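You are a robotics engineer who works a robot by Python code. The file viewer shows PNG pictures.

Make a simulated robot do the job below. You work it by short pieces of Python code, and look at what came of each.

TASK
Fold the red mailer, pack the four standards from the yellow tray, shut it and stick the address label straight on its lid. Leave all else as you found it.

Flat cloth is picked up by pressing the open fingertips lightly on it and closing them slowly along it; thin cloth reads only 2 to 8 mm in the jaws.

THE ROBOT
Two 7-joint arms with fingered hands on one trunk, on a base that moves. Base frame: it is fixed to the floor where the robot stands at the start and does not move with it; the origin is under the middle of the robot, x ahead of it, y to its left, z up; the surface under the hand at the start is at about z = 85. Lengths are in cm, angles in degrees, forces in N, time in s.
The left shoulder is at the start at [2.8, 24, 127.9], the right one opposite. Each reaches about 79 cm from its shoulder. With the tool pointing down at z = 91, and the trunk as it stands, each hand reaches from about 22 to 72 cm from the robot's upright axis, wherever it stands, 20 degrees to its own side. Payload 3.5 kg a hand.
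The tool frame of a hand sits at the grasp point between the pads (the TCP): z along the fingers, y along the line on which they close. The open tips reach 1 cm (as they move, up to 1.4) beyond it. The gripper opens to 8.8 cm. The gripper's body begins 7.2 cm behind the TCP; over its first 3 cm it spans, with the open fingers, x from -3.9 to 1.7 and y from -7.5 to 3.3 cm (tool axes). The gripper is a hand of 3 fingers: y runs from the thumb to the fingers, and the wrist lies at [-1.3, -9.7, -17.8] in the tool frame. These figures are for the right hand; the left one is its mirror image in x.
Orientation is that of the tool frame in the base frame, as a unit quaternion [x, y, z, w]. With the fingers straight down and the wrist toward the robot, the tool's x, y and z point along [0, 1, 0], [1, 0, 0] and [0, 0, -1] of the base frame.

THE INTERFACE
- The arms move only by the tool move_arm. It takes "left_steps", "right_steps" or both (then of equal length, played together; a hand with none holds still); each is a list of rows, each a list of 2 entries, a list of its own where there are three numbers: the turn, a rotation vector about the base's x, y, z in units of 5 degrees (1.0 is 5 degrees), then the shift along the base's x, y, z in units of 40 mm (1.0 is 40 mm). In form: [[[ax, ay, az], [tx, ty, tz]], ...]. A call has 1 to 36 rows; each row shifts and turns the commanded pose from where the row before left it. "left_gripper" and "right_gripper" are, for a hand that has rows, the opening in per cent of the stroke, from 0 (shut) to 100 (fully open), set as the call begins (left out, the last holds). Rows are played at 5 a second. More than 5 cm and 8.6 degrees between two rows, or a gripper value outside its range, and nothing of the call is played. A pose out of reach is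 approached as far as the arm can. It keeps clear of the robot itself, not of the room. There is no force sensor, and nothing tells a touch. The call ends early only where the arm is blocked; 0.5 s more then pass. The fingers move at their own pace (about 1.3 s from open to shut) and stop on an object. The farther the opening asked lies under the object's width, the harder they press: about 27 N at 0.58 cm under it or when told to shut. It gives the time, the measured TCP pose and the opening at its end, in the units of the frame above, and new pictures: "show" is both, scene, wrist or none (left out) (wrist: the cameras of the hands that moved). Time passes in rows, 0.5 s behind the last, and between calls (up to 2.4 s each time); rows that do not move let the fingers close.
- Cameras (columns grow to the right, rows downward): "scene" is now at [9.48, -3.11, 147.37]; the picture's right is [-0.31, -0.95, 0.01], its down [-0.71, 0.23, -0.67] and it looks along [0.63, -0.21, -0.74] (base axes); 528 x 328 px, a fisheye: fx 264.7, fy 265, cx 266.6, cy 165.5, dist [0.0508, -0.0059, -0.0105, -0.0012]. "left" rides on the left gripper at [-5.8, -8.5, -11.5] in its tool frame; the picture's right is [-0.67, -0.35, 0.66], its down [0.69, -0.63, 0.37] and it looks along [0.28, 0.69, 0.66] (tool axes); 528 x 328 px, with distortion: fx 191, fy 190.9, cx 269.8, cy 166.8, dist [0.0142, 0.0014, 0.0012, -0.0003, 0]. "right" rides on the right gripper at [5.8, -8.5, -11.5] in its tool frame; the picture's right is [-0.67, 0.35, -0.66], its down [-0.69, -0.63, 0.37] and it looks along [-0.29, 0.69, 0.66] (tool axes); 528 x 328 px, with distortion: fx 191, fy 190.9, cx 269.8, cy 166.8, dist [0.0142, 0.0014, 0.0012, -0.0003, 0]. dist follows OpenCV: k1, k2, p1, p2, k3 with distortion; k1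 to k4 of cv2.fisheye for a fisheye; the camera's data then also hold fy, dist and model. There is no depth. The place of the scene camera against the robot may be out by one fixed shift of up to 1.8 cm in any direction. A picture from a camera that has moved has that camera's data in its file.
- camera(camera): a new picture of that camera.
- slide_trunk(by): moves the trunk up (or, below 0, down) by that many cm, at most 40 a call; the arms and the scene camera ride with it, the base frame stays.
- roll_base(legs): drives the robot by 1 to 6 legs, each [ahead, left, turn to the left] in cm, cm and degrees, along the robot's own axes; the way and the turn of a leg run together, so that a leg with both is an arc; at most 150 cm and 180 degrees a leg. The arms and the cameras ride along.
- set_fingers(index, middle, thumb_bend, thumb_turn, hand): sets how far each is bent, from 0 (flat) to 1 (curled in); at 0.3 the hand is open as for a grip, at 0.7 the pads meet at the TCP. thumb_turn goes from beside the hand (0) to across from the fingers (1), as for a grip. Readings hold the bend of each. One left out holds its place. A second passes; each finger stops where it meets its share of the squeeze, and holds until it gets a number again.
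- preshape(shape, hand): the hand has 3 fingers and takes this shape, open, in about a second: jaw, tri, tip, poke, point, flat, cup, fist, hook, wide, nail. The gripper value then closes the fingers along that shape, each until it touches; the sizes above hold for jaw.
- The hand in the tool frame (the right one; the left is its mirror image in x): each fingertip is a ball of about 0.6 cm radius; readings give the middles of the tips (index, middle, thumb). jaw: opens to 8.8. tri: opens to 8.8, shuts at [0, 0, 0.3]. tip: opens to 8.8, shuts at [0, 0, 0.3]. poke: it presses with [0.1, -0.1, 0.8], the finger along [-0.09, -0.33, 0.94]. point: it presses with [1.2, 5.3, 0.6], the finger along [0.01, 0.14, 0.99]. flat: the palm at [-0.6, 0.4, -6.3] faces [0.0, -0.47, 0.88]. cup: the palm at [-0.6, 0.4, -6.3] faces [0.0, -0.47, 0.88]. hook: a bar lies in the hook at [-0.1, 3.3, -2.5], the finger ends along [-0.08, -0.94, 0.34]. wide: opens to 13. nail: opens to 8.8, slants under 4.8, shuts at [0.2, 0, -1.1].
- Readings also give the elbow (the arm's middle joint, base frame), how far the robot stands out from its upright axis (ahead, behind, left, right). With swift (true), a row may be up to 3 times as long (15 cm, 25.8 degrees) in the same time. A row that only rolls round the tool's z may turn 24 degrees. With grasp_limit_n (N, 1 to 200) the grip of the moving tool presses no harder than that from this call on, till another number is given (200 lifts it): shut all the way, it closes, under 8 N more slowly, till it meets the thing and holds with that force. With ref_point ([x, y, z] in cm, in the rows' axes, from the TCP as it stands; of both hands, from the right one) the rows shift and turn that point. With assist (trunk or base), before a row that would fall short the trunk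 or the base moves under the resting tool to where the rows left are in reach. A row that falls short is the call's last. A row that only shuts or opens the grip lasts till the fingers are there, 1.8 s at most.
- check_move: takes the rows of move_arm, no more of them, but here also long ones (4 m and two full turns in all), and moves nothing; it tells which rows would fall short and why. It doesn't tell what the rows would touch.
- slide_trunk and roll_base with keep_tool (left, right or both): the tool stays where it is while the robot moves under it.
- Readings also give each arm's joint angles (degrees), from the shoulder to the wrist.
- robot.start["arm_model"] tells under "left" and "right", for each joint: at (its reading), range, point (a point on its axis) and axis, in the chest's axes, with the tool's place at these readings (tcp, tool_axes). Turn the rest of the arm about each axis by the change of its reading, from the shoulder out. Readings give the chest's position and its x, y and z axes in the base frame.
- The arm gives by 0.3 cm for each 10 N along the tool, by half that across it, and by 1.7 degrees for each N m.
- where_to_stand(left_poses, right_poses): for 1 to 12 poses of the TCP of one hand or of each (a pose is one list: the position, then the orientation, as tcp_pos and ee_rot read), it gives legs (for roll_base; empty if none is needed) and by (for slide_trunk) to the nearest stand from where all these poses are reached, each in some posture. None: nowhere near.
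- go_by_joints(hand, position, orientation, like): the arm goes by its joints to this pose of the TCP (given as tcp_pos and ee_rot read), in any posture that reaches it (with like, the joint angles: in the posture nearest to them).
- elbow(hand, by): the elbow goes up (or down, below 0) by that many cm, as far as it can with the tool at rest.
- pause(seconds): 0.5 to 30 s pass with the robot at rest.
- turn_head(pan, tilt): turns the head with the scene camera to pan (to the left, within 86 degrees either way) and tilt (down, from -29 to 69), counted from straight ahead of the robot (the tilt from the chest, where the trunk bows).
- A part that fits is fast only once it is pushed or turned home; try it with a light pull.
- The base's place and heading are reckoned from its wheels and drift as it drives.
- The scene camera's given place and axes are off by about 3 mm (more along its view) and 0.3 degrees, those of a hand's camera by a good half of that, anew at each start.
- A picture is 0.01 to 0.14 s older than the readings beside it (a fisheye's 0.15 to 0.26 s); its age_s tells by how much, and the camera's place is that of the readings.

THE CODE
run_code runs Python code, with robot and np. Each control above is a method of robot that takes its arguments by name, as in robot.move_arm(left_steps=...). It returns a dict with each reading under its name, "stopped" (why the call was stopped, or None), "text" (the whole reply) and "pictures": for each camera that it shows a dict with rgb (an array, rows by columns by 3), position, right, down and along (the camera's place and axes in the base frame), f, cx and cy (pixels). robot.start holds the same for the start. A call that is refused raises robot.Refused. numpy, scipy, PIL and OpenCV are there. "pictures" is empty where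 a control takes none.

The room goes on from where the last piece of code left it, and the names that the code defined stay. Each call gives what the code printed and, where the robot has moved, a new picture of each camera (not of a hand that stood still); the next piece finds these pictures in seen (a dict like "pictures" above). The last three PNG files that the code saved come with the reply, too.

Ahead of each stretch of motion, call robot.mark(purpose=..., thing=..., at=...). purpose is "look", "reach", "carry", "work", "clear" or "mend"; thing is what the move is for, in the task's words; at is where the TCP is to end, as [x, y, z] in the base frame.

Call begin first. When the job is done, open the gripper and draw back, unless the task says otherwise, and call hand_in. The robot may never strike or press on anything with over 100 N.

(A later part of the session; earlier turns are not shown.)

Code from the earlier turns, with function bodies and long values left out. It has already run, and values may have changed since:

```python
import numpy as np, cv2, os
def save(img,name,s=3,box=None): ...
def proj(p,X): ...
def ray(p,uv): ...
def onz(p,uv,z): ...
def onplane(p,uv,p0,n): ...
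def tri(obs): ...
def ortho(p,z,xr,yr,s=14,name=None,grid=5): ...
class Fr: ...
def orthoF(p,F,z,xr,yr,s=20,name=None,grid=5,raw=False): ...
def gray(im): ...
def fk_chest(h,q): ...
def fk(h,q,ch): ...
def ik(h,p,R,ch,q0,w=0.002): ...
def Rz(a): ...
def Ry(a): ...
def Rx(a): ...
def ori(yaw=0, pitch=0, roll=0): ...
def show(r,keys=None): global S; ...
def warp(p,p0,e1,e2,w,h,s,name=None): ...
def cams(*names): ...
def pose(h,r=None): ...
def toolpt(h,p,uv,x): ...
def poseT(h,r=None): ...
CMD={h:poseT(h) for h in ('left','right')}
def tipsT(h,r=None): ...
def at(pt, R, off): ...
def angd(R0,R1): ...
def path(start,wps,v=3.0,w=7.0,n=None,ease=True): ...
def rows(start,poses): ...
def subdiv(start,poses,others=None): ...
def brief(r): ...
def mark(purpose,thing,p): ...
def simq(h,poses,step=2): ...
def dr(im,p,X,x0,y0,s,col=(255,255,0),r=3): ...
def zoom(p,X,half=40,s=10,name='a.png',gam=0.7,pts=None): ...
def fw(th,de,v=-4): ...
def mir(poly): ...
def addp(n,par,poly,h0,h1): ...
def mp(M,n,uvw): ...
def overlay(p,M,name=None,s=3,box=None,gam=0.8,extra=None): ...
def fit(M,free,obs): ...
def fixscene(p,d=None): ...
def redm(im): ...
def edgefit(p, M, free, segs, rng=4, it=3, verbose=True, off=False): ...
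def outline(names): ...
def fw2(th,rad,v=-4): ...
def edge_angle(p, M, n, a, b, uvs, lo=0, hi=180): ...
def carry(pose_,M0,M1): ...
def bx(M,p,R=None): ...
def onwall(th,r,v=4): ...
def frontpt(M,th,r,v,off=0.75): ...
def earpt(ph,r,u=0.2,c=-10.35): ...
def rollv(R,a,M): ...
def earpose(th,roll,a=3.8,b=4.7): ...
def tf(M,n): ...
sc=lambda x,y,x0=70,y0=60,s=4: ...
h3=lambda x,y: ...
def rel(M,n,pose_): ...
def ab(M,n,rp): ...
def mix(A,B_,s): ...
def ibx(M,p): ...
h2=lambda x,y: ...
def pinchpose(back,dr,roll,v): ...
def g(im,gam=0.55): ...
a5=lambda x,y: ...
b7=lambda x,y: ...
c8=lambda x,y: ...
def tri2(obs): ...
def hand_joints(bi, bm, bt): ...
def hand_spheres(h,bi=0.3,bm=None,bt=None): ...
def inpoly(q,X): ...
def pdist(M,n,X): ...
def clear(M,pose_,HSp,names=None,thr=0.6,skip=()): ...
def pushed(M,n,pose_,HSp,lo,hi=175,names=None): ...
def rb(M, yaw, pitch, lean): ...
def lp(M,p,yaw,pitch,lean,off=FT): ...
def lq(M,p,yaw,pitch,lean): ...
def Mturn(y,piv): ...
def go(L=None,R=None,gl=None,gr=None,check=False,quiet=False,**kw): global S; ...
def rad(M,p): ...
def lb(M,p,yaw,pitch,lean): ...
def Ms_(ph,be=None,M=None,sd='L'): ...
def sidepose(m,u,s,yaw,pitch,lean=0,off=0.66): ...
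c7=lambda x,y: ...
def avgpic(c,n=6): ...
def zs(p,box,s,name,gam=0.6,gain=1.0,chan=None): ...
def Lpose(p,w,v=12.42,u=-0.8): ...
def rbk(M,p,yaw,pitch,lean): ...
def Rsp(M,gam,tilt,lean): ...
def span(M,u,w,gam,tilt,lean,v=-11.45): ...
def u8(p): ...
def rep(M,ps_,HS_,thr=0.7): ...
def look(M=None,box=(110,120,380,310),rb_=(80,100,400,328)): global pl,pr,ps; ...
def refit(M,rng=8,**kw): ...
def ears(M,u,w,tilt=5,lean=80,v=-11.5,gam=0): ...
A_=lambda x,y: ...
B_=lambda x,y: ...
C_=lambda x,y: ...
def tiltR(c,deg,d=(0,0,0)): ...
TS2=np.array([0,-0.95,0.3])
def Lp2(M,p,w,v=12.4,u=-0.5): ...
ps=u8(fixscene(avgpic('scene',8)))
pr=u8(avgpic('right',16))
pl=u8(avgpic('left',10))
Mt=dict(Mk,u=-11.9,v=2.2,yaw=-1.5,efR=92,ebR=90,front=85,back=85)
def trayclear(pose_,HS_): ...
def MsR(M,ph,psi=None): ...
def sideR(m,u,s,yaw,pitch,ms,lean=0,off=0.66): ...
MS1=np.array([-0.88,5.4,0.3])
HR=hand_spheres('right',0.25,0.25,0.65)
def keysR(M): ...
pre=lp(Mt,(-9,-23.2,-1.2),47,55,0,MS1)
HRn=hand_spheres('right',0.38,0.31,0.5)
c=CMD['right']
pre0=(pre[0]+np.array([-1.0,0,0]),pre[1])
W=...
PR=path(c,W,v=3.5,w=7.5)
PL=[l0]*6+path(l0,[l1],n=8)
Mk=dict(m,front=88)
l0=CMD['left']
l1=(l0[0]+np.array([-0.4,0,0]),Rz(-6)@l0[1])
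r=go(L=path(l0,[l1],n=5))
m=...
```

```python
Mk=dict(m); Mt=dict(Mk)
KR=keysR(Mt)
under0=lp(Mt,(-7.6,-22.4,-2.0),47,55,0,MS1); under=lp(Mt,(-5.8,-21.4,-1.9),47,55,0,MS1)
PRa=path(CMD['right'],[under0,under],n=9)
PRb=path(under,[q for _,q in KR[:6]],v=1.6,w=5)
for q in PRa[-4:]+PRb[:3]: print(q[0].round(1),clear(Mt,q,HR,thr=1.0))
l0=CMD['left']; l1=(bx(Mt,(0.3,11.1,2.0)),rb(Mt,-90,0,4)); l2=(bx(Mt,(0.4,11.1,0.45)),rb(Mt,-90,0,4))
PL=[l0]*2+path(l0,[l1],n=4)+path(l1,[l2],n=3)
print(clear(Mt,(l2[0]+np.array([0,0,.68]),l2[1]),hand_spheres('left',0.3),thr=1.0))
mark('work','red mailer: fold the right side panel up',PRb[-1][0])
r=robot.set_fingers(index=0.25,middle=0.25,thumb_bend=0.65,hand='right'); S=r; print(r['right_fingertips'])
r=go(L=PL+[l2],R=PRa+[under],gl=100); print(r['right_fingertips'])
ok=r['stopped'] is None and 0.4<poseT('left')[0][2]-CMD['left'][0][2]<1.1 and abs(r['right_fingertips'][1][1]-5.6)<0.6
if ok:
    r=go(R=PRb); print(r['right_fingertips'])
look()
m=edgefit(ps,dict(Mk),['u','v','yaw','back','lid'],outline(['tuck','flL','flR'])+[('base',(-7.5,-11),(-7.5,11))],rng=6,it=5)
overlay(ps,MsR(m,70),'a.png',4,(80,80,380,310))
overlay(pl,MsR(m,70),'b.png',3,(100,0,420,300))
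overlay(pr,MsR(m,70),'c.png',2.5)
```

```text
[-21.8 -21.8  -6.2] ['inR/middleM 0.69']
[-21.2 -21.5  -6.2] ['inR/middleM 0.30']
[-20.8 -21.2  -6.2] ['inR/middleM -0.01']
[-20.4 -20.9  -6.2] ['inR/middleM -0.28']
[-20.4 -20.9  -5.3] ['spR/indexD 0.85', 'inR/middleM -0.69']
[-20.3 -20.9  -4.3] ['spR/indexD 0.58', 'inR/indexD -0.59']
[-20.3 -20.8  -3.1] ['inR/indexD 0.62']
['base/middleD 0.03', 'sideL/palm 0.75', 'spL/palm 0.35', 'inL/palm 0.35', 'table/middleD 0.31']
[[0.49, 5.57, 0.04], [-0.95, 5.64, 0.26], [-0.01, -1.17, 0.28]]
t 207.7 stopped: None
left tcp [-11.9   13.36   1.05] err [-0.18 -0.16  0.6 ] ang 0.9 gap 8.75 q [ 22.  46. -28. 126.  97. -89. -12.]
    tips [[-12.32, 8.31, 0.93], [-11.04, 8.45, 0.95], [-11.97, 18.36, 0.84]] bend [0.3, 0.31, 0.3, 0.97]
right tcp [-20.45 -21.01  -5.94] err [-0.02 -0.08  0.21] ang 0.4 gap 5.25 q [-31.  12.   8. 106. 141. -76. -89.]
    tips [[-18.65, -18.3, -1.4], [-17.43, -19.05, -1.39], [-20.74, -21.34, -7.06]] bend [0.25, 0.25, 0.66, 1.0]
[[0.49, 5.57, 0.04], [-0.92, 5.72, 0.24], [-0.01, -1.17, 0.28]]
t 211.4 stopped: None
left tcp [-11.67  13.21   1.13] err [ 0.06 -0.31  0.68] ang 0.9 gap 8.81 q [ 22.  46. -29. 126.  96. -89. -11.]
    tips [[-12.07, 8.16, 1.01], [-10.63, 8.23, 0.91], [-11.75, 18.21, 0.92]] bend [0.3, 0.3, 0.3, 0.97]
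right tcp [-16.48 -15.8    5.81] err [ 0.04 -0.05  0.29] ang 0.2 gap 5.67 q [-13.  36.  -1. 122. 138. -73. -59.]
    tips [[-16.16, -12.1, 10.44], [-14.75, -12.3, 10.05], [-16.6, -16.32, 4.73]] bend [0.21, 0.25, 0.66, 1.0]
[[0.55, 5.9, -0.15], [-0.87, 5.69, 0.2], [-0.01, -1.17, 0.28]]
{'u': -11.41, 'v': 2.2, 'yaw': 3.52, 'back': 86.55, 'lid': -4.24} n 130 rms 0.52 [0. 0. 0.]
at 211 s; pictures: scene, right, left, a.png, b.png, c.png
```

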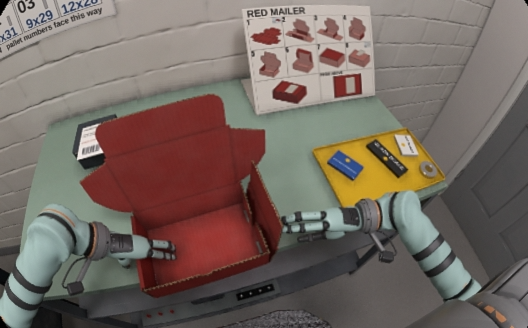

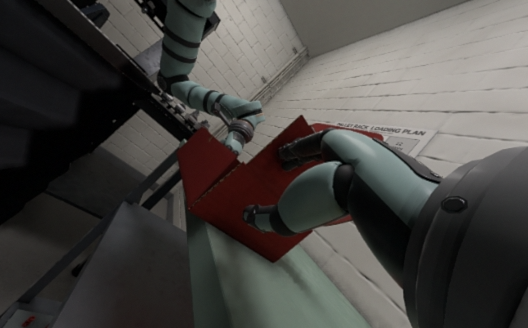

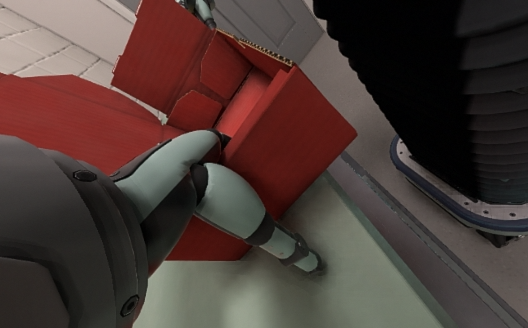

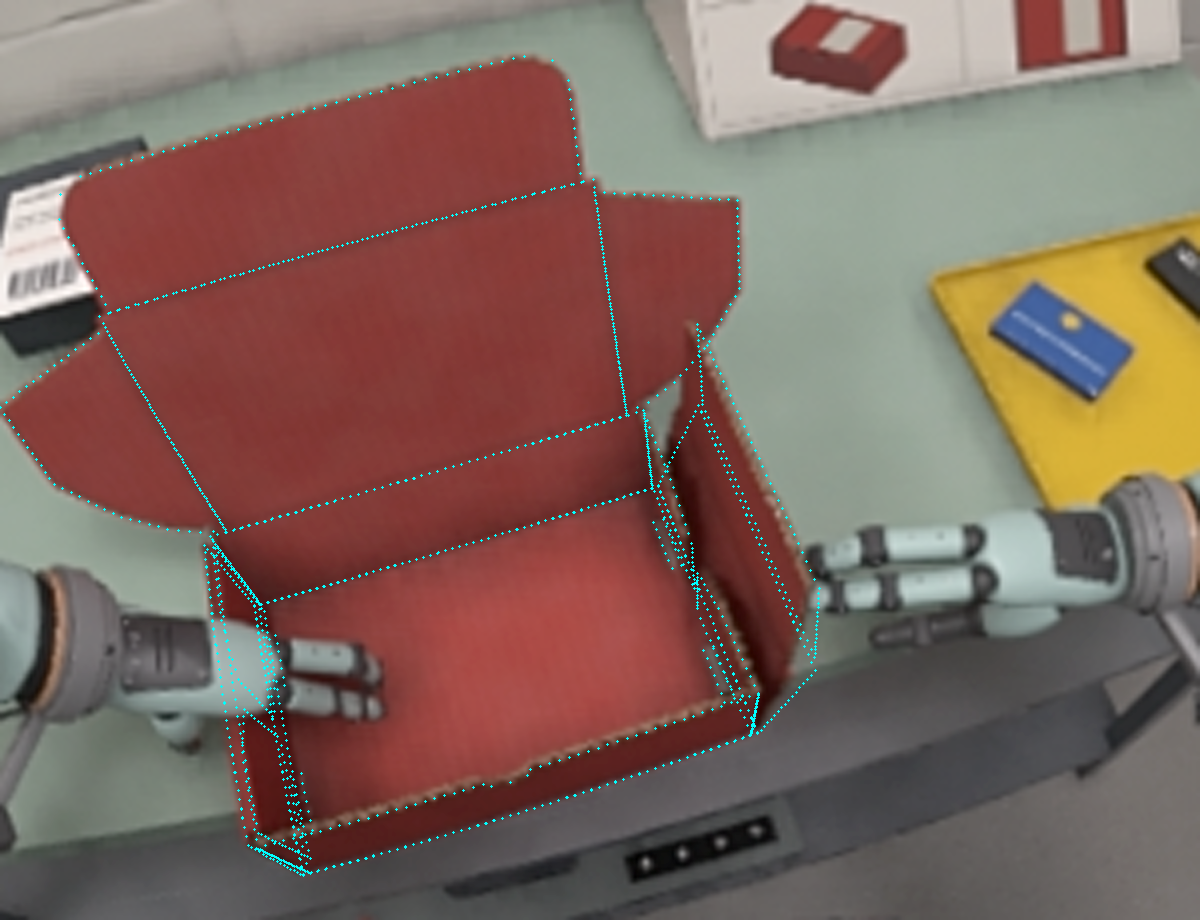

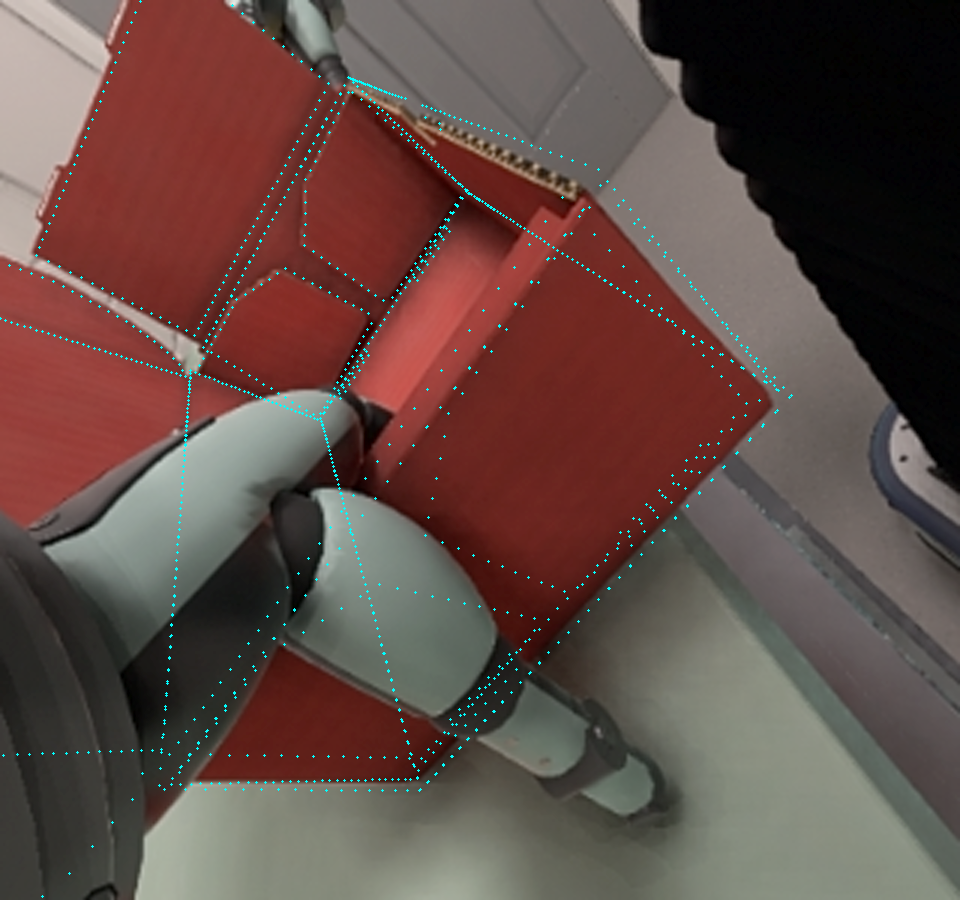

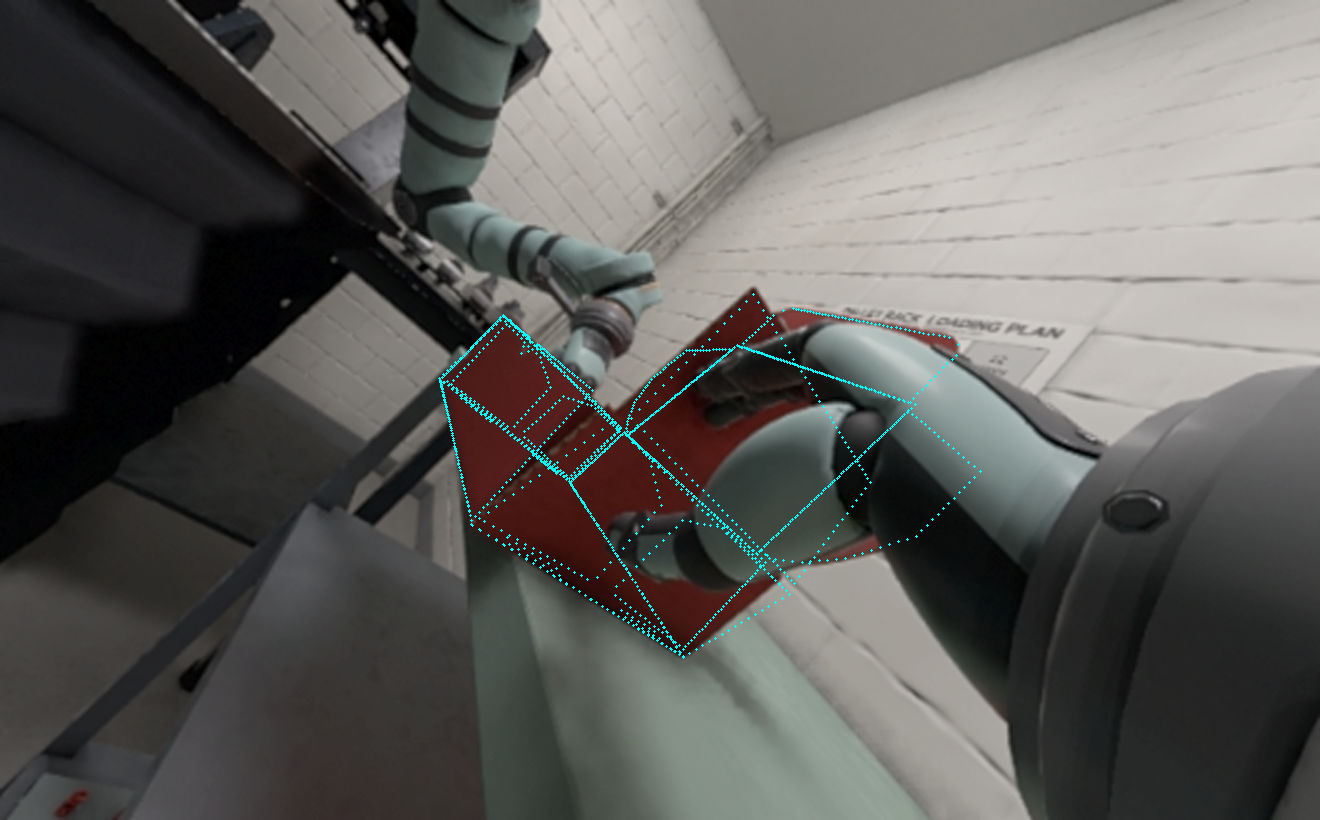

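```python
Mk=dict(m,front=89); Mt=dict(Mk,yaw=Mk['yaw']+1.0,u=Mk['u']+0.15)
K2=[(80,21,-3.2,2.5,83,49),(89,26,-1.8,2.4,90,48),(90,50,-1.4,2.4,90,48),(90,75,-1.3,2.9,90,47),(90,93,-1.3,3.6,90,42),(90,108,-1.3,4.4,90,35)]
KR=keysR(Mt)
PR=path(CMD['right'],[q for _,q in KR[6:9]],v=1.1,w=4)
for m_,q in KR[6:]: print(q[0].round(1),clear(m_,q,HR,thr=0.7),trayclear(q,HR))
mark('work','red mailer: fold the right side wall up and start the inner wall',PR[-1][0])
r=go(R=PR); print(r['right_fingertips'])
look()
m=edgefit(ps,dict(Mk),['u','v','yaw','back','lid'],outline(['tuck','flL','flR'])+[('base',(-7.5,-11),(-7.5,11))],rng=6,it=5)
print([ibx(m,t).round(2) for t in tipsT('right')])
overlay(ps,MsR(m,90,50),'a.png',4,(80,80,380,310))
overlay(pl,MsR(m,90,50),'b.png',3,(100,0,420,300))
overlay(pr,MsR(m,90,50),'c.png',2.5)
```

```text
[-13.7 -14.8   6. ] ['inR/middleD 0.02'] tray/wrist 2.0
[-12. -13.   6.] ['inR/middleD -0.10'] tray/wrist 2.3
[-11.7 -11.7   5.6] ['inR/middleD -0.14'] tray/wrist 1.9
[-11.7 -10.5   5. ] ['inR/middleD -0.16'] tray/wrist 1.6
[-11.7  -9.9   4.4] ['sideR/thumbD 0.34', 'inR/middleD -0.16'] tray/wrist 2.8
[-11.7  -9.5   3.8] ['sideR/thumbD 0.14', 'inR/indexD -0.19'] tray/wrist 4.5
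t 213.5 stopped: None
left tcp [-11.74  13.36   1.1 ] err [-0.01 -0.15  0.65] ang 0.9 gap 8.62 q [ 22.  46. -28. 126.  96. -89. -11.]
    tips [[-12.14, 8.32, 0.98], [-10.78, 8.78, 0.98], [-11.82, 18.37, 0.89]] bend [0.3, 0.33, 0.3, 0.97]
right tcp [-11.66 -11.86   5.84] err [ 0.   -0.16  0.25] ang 0.5 gap 5.85 q [ 11.  38. -14. 107. 145. -85. -54.]
    tips [[-12.4, -8.03, 10.61], [-10.99, -7.7, 10.18], [-11.6, -12.43, 4.78]] bend [0.2, 0.23, 0.66, 1.0]
[[0.43, 6.14, -0.27], [-1.0, 5.96, 0.17], [-0.01, -1.17, 0.28]]
{'u': -11.36, 'v': 2.76, 'yaw': 4.36, 'back': 86.29, 'lid': -3.82} n 132 rms 0.51 [0. 0. 0.]
[array([ -1.85, -10.67,  10.61]), array([ -0.43, -10.45,  10.18]), array([ -1.39, -15.12,   4.78])]
at 213 s; pictures: scene, right, a.png, b.png, c.png
```

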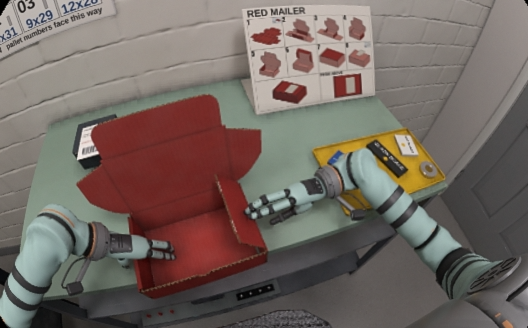

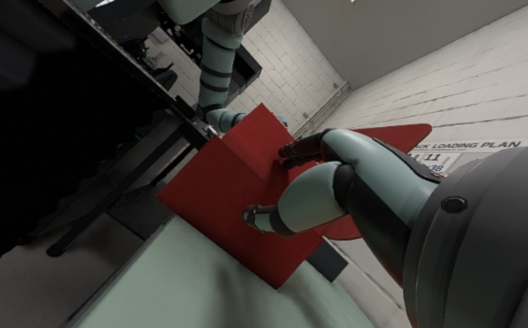

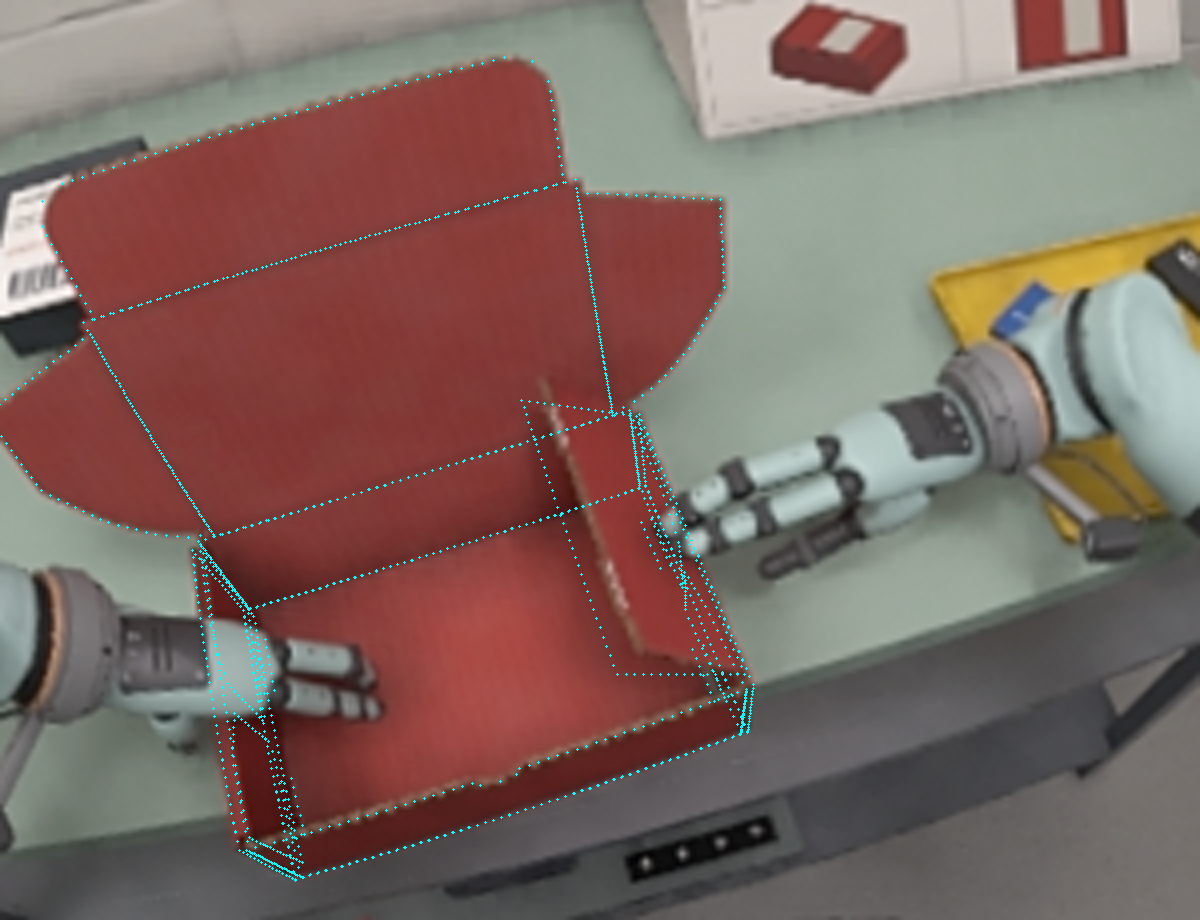

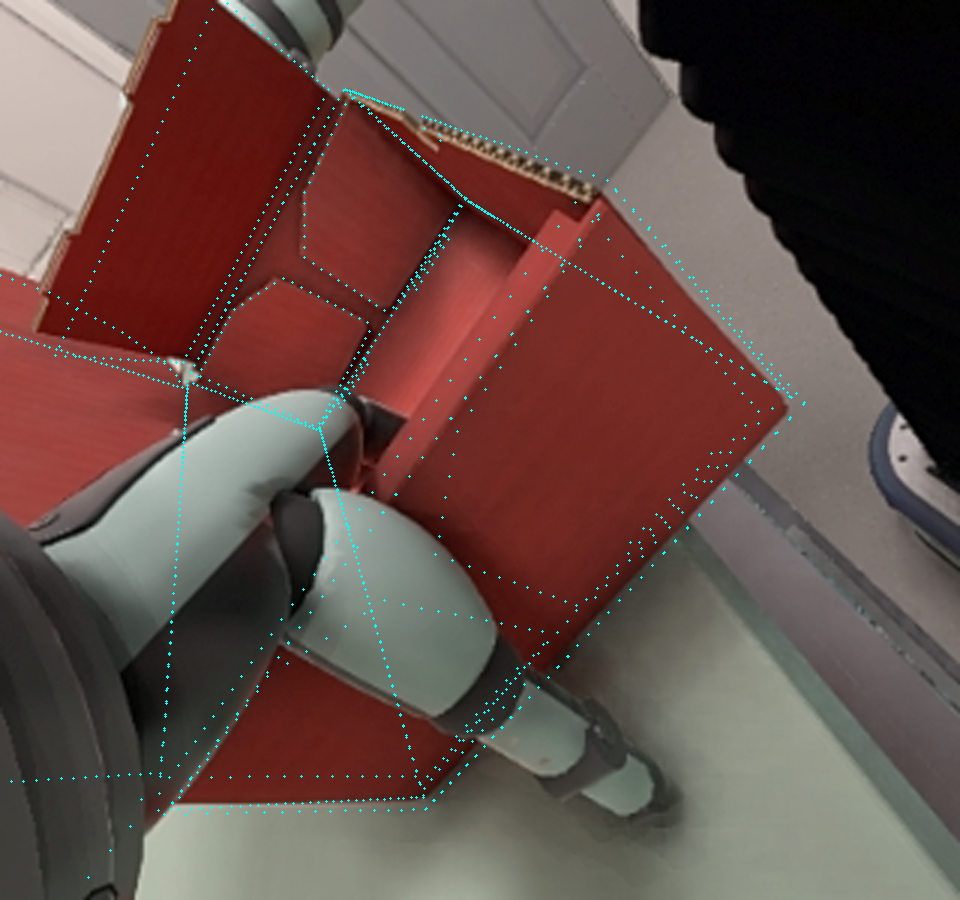

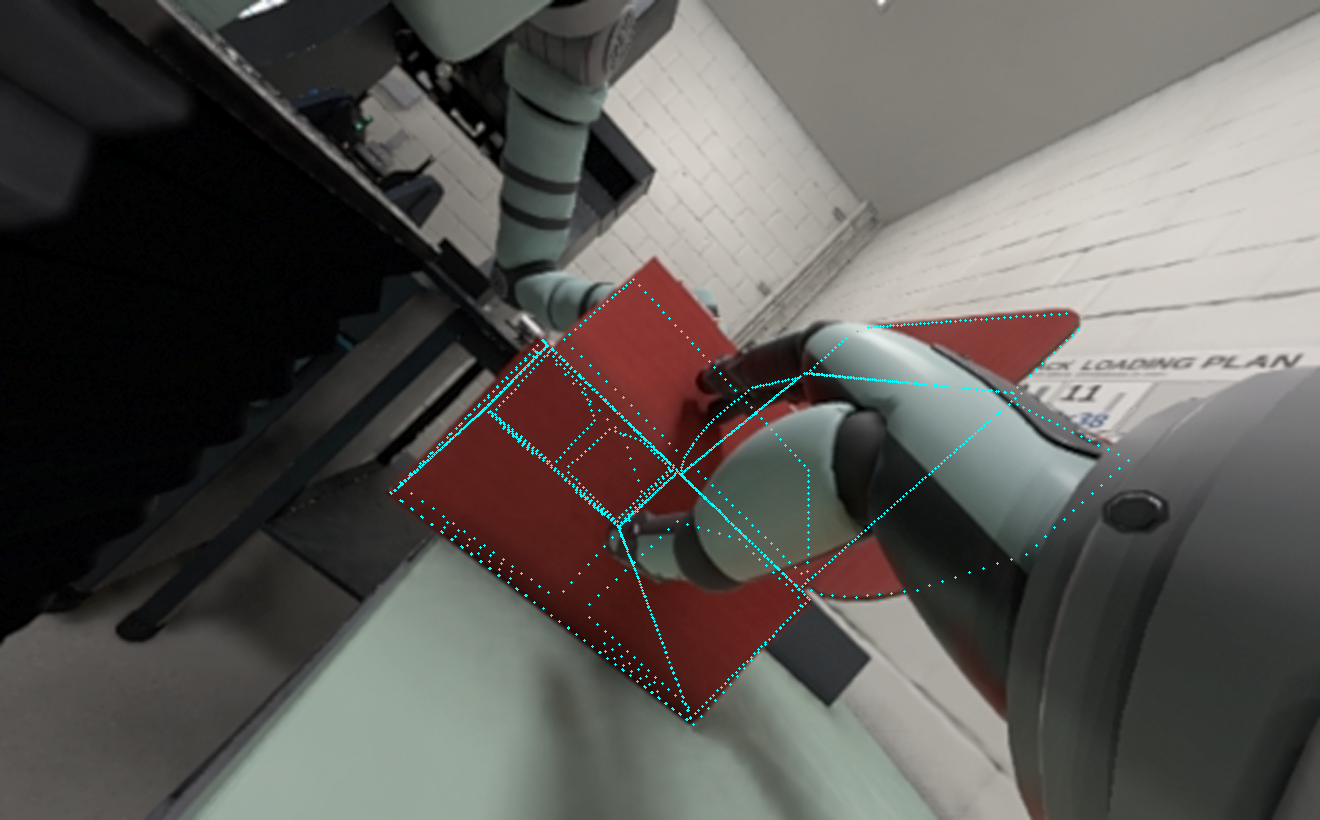

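```python
Mk=dict(m,front=89,sideR=90); Mt=dict(Mk,v=Mk['v']+0.1)
KR=keysR(Mt)
PR=path(CMD['right'],[q for _,q in KR[9:]],v=0.7,w=3.0)
mark('work','red mailer: roll the right inner wall over',PR[-1][0])
r=go(R=PR); print(r['right_fingertips'])
look()
m=edgefit(ps,dict(Mk),['u','v','yaw','back','lid'],outline(['tuck','flL','flR'])+[('base',(-7.5,-11),(-7.5,11))],rng=6,it=5)
print([ibx(m,t).round(2) for t in tipsT('right')])
overlay(ps,MsR(m,90,108),'a.png',4,(80,80,380,310))
overlay(pl,MsR(m,90,108),'b.png',6,(120,0,300,160))
overlay(pr,MsR(m,90,108),'c.png',2.5)
```

```text
t 215.6 stopped: None
left tcp [-11.6   13.39   1.09] err [ 0.13 -0.13  0.64] ang 0.9 gap 8.78 q [ 22.  46. -28. 126.  96. -89. -12.]
    tips [[-12.02, 8.34, 0.96], [-10.64, 8.07, 0.89], [-11.66, 18.39, 0.89]] bend [0.3, 0.28, 0.3, 0.97]
right tcp [-12.    -8.75   4.09] err [-0.13  0.13  0.33] ang 0.4 gap 5.83 q [ 15.  40. -20. 113. 127. -78. -45.]
    tips [[-12.71, -4.12, 7.8], [-11.42, -3.76, 7.65], [-12.24, -9.75, 3.12]] bend [0.2, 0.23, 0.62, 0.99]
[[0.33, 5.96, -0.33], [-0.99, 6.08, -0.06], [0.32, -1.35, 0.23]]
{'u': -11.38, 'v': 2.77, 'yaw': 4.34, 'back': 86.27, 'lid': -3.81} n 132 rms 0.51 [0. 0. 0.]
[array([-1.85, -6.77,  7.8 ]), array([-0.53, -6.51,  7.65]), array([ -1.81, -12.41,   3.12])]
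at 216 s; pictures: scene, right, a.png, b.png, c.png
```

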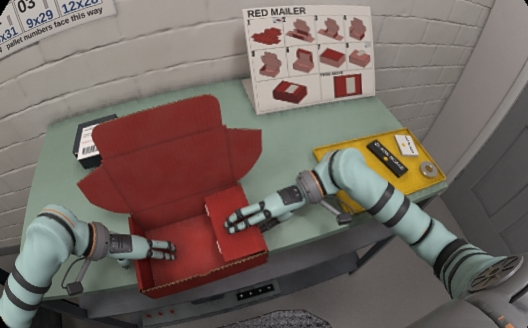

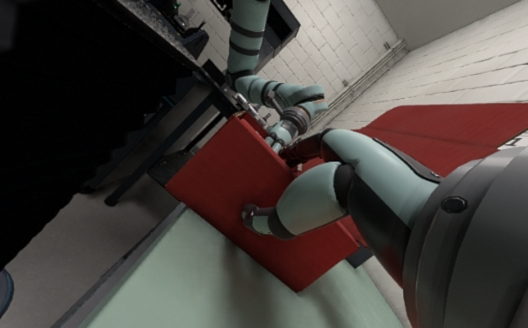

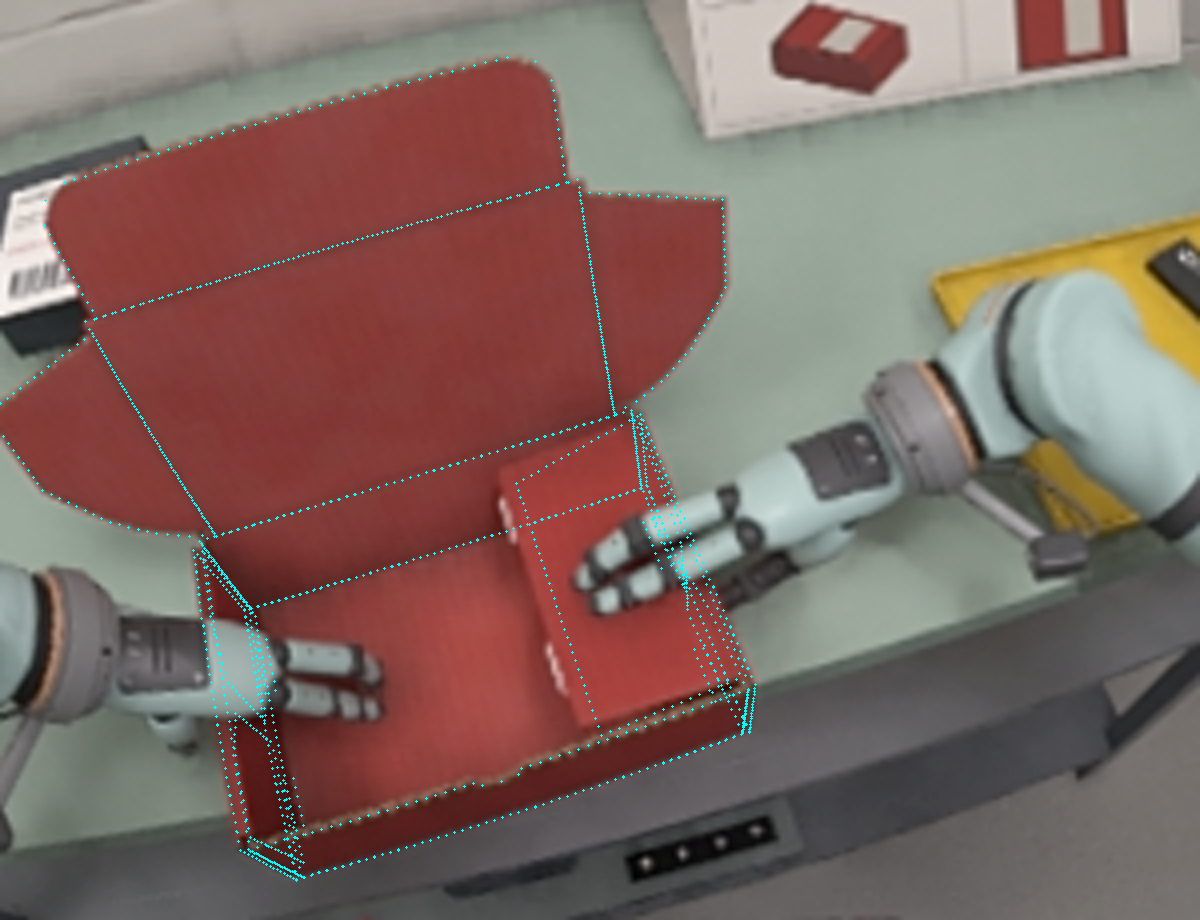

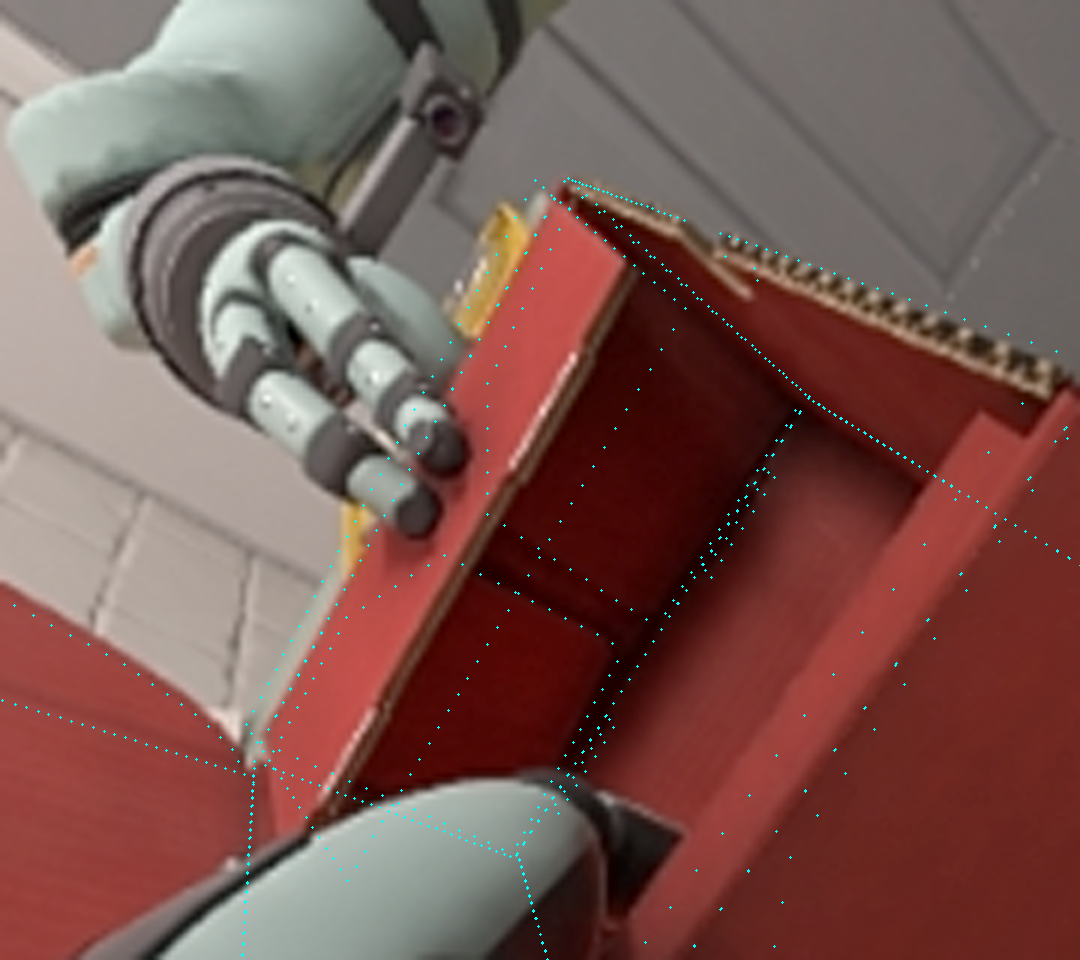

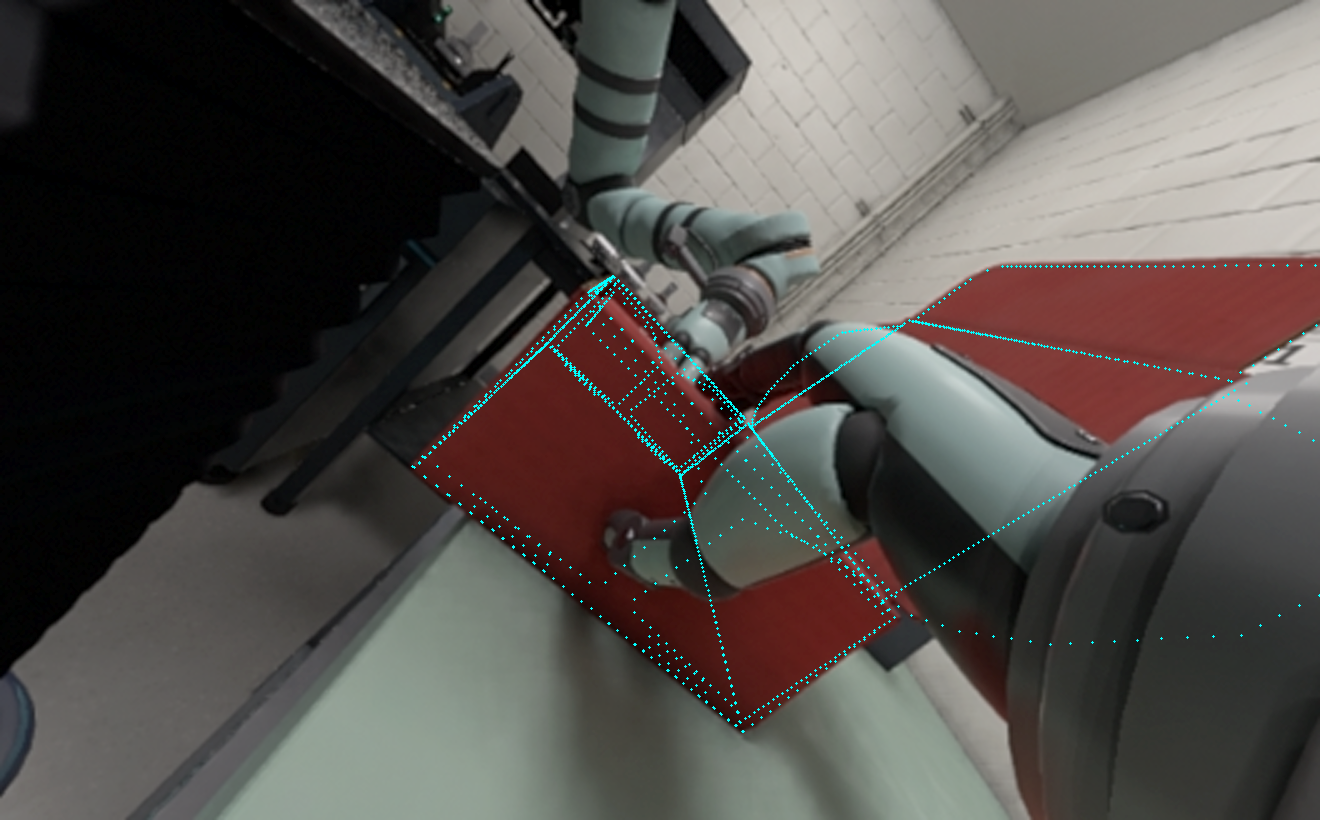

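```python
Mk=dict(m,front=89,sideR=90,spR=50,inR=47)
def Rp2(M,p,w,v=-12.45,u=-1.3,lean=0): return at(bx(M,(u,v,w)),rb(M,90,p,lean),TS2)
W=[Rp2(Mk,27,3.0,lean=1),Rp2(Mk,13,2.8,lean=4),Rp2(Mk,0,2.6,lean=8)]
PR=path(CMD['right'],W,n=13,ease=False)
print(clear(dict(Mk,spR=50,inR=130),PR[-1],hand_spheres('right',0.66),thr=2,skip=('inR','sideR','efR','ebR')))
rc=go(R=PR,check=True)
if 'every row' in rc['text']:
    mark('work','red mailer: roll the right inner wall in',PR[-1][0])
    r=go(R=PR+[PR[-1]]*4,gr=0); print(r['right_shape'],r['right_fingertips'])
    look()
    m=edgefit(ps,dict(Mk),['u','v','yaw','back','lid'],outline(['tuck','flL','flR'])+[('base',(-7.5,-11),(-7.5,11))],rng=8,it=5)
    print([ibx(m,t).round(2) for t in tipsT('right')])
    zs(ps,(110,150,360,310),5,'a.png',0.7)
    zs(pl,(120,0,300,160),6,'b.png',0.5,1.3)
    zs(pr,(100,40,400,320),3.5,'c.png',0.6)
```

```text
['base/indexD 1.66', 'spR/indexP 0.91', 'table/indexD 1.94']
right 13 rows; max step 0.1 cm 2.8 deg
every row is in reach
right fingertips at the last pose, as now bent (base frame): [[39.9, -31.2, 88.4], [41.2, -31.4, 88.4], [38.4, -38.3, 87.9]]
t 219.2 stopped: None
left tcp [-11.77  13.11   1.05] err [-0.05 -0.41  0.6 ] ang 0.9 gap 8.78 q [ 22.  46. -28. 126.  96. -89. -11.]
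    tips [[-12.2, 8.07, 0.92], [-10.79, 7.98, 0.99], [-11.84, 18.12, 0.85]] bend [0.3, 0.29, 0.29, 0.97]
right tcp [-11.99  -8.72   3.05] err [-0.14  0.08  0.15] ang 0.6 gap 5.6 q [ 31.  46. -37. 129.  92. -85.  -7.]
    tips [[-12.68, -4.3, 2.72], [-11.5, -3.45, 3.0], [-11.99, -9.84, 2.9]] bend [0.34, 0.29, 0.64, 1.0]
wide [[0.41, 4.45, 0.32], [-0.85, 5.22, 0.22], [0.1, -1.12, 0.13]]
{'u': -11.39, 'v': 2.74, 'yaw': 4.38, 'back': 87.59, 'lid': -3.79} n 132 rms 0.53 [0. 0. 0.]
[array([-1.83, -6.93,  2.72]), array([-0.59, -6.16,  3.  ]), array([ -1.56, -12.5 ,   2.9 ])]
at 219 s; pictures: scene, right, a.png, b.png, c.png
```

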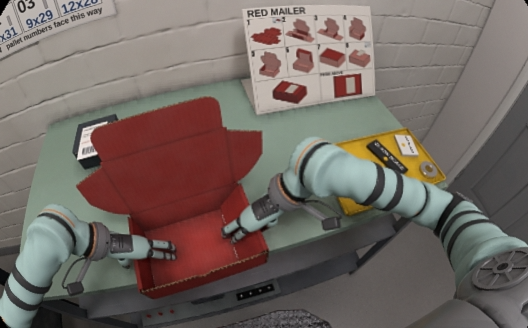

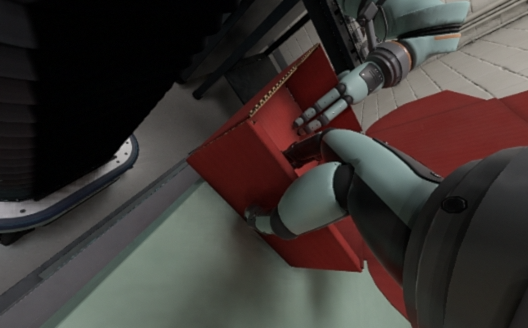

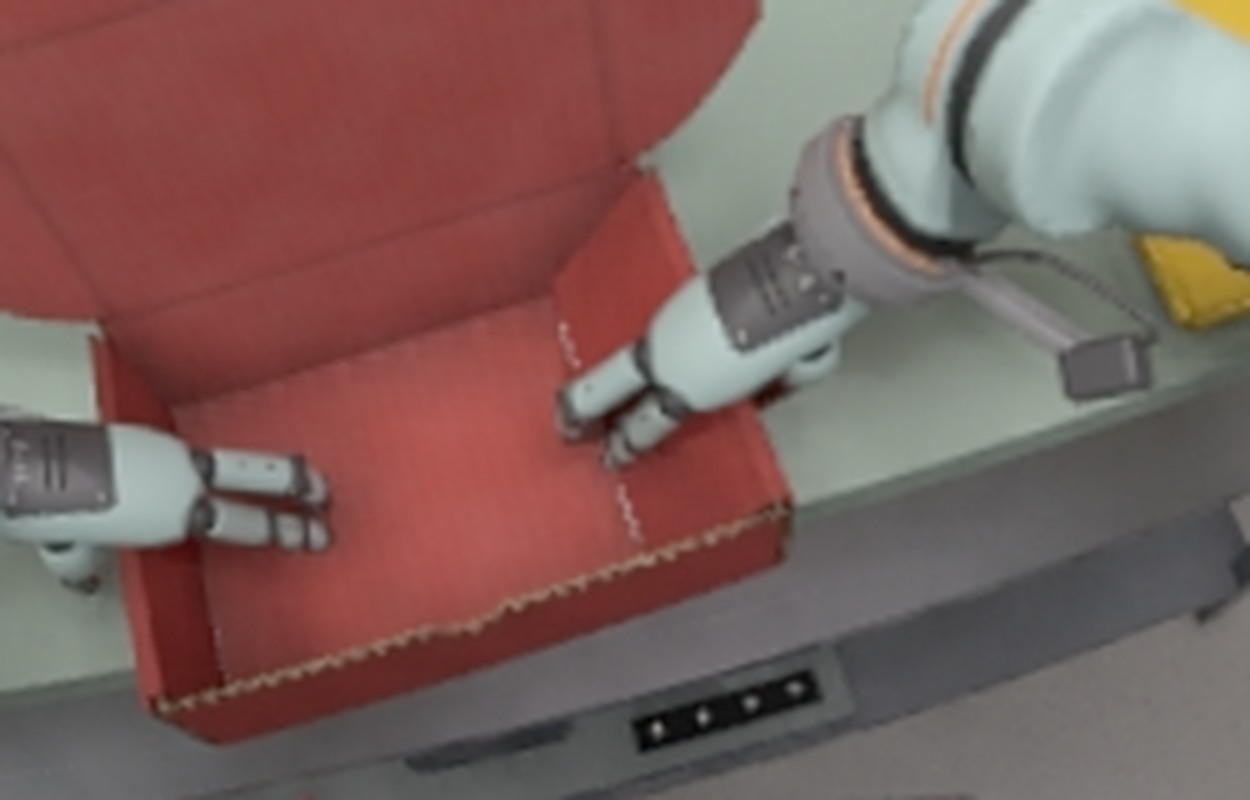

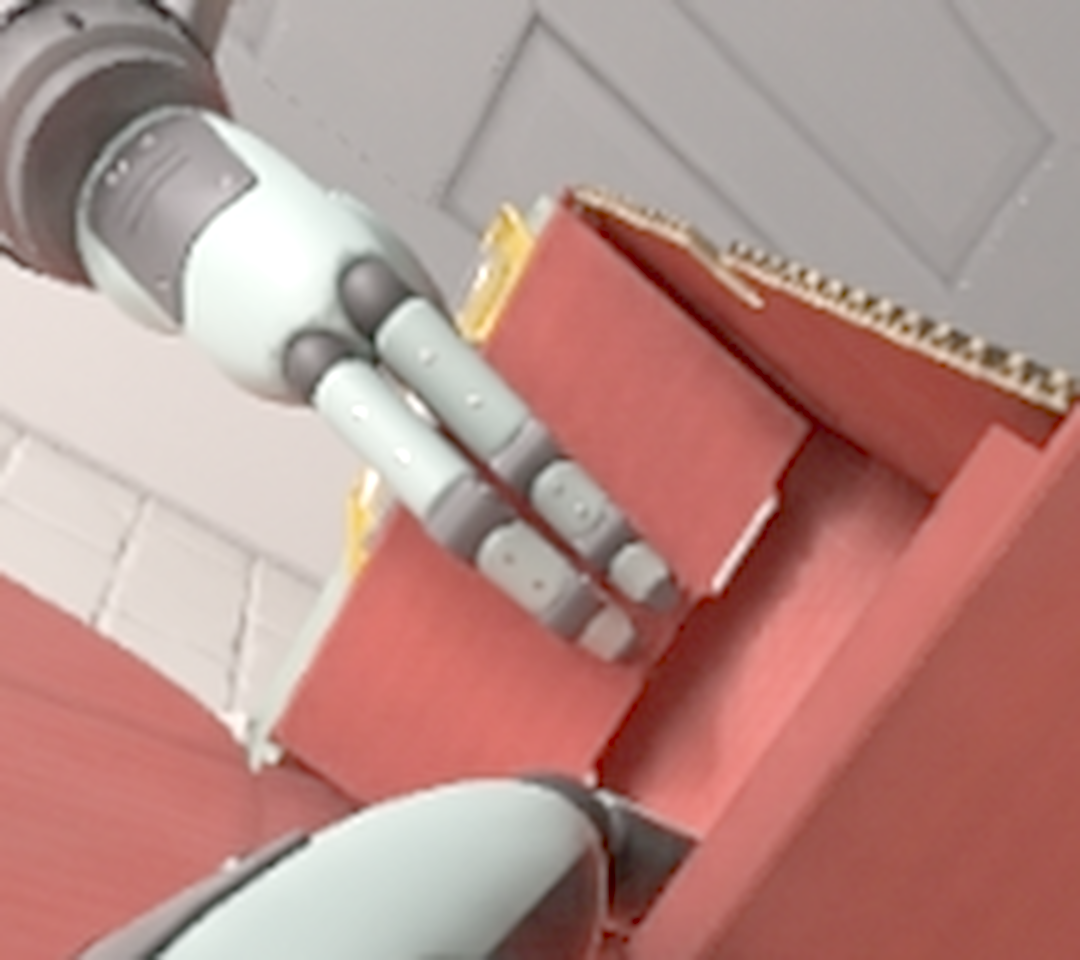

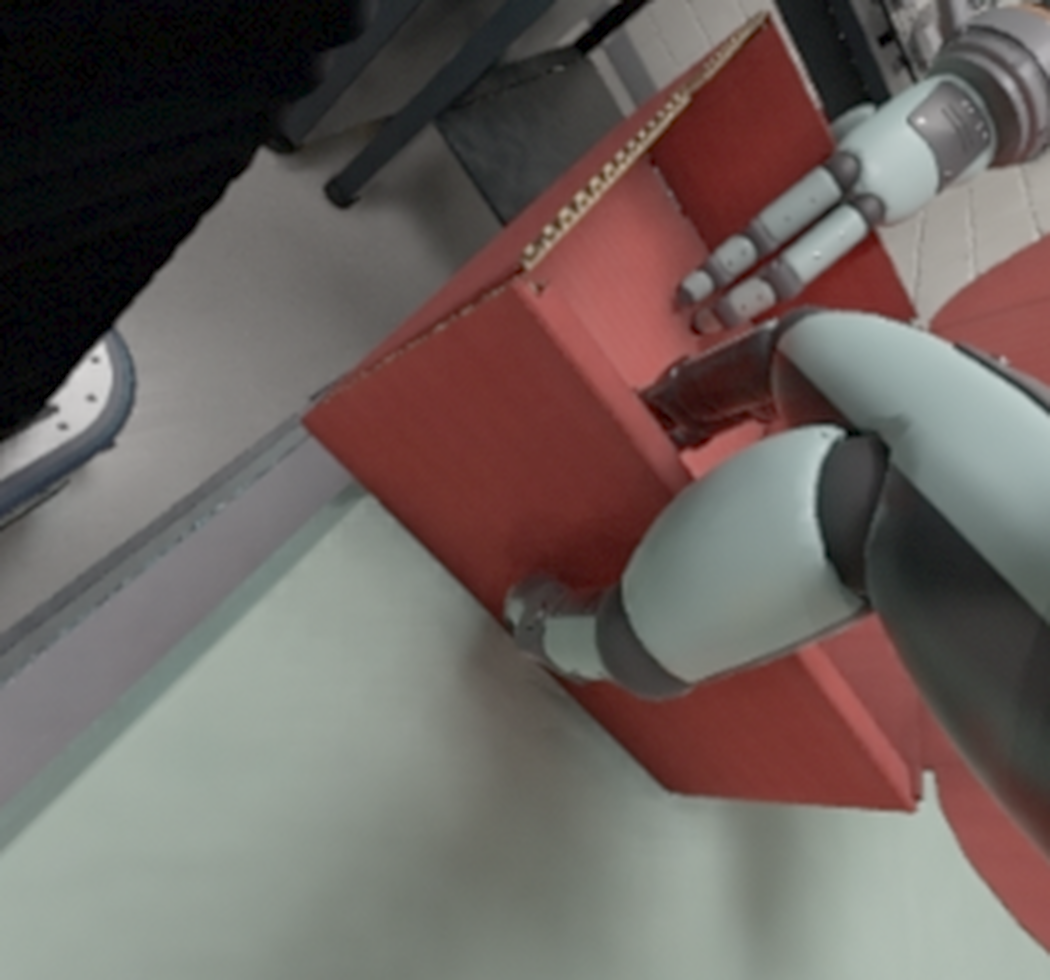

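```python
r=robot.pause(seconds=1.5); S=r; brief(r); print(r['right_fingertips'])
look(); pl=u8(avgpic('left',10))
m=edgefit(ps,dict(Mk),['u','v','yaw','back','lid'],outline(['tuck','flL','flR'])+[('base',(-7.5,-11),(-7.5,11))],rng=8,it=5)
print([ibx(m,t).round(2) for t in tipsT('right')])
zs(ps,(110,150,360,310),5,'a.png',0.7)
zs(pl,(140,10,300,160),7,'b.png',0.5,1.3)
zs(pr,(100,40,400,320),3.5,'c.png',0.6)
```

```text
t 220.7 stopped: None
left tcp [-11.81  13.13   1.07] err [-0.09 -0.39  0.62] ang 1.0 gap 8.73 q [ 22.  46. -28. 126.  96. -89. -11.]
    tips [[-12.24, 8.09, 0.95], [-10.79, 8.32, 0.96], [-11.87, 18.14, 0.86]] bend [0.3, 0.31, 0.29, 0.97]
right tcp [-11.99  -8.71   3.04] err [-0.15  0.09  0.14] ang 0.6 gap 5.6 q [ 31.  46. -37. 129.  92. -85.  -7.]
    tips [[-12.69, -4.21, 2.64], [-11.5, -3.44, 2.99], [-11.99, -9.83, 2.89]] bend [0.34, 0.29, 0.64, 1.0]
[[0.42, 4.53, 0.39], [-0.85, 5.22, 0.22], [0.1, -1.12, 0.13]]
{'u': -11.38, 'v': 2.74, 'yaw': 4.38, 'back': 87.63, 'lid': -3.77} n 132 rms 0.52 [0. 0. 0.]
[array([-1.83, -6.84,  2.64]), array([-0.59, -6.16,  2.99]), array([ -1.56, -12.49,   2.89])]
at 221 s; pictures: scene, a.png, b.png, c.png
```

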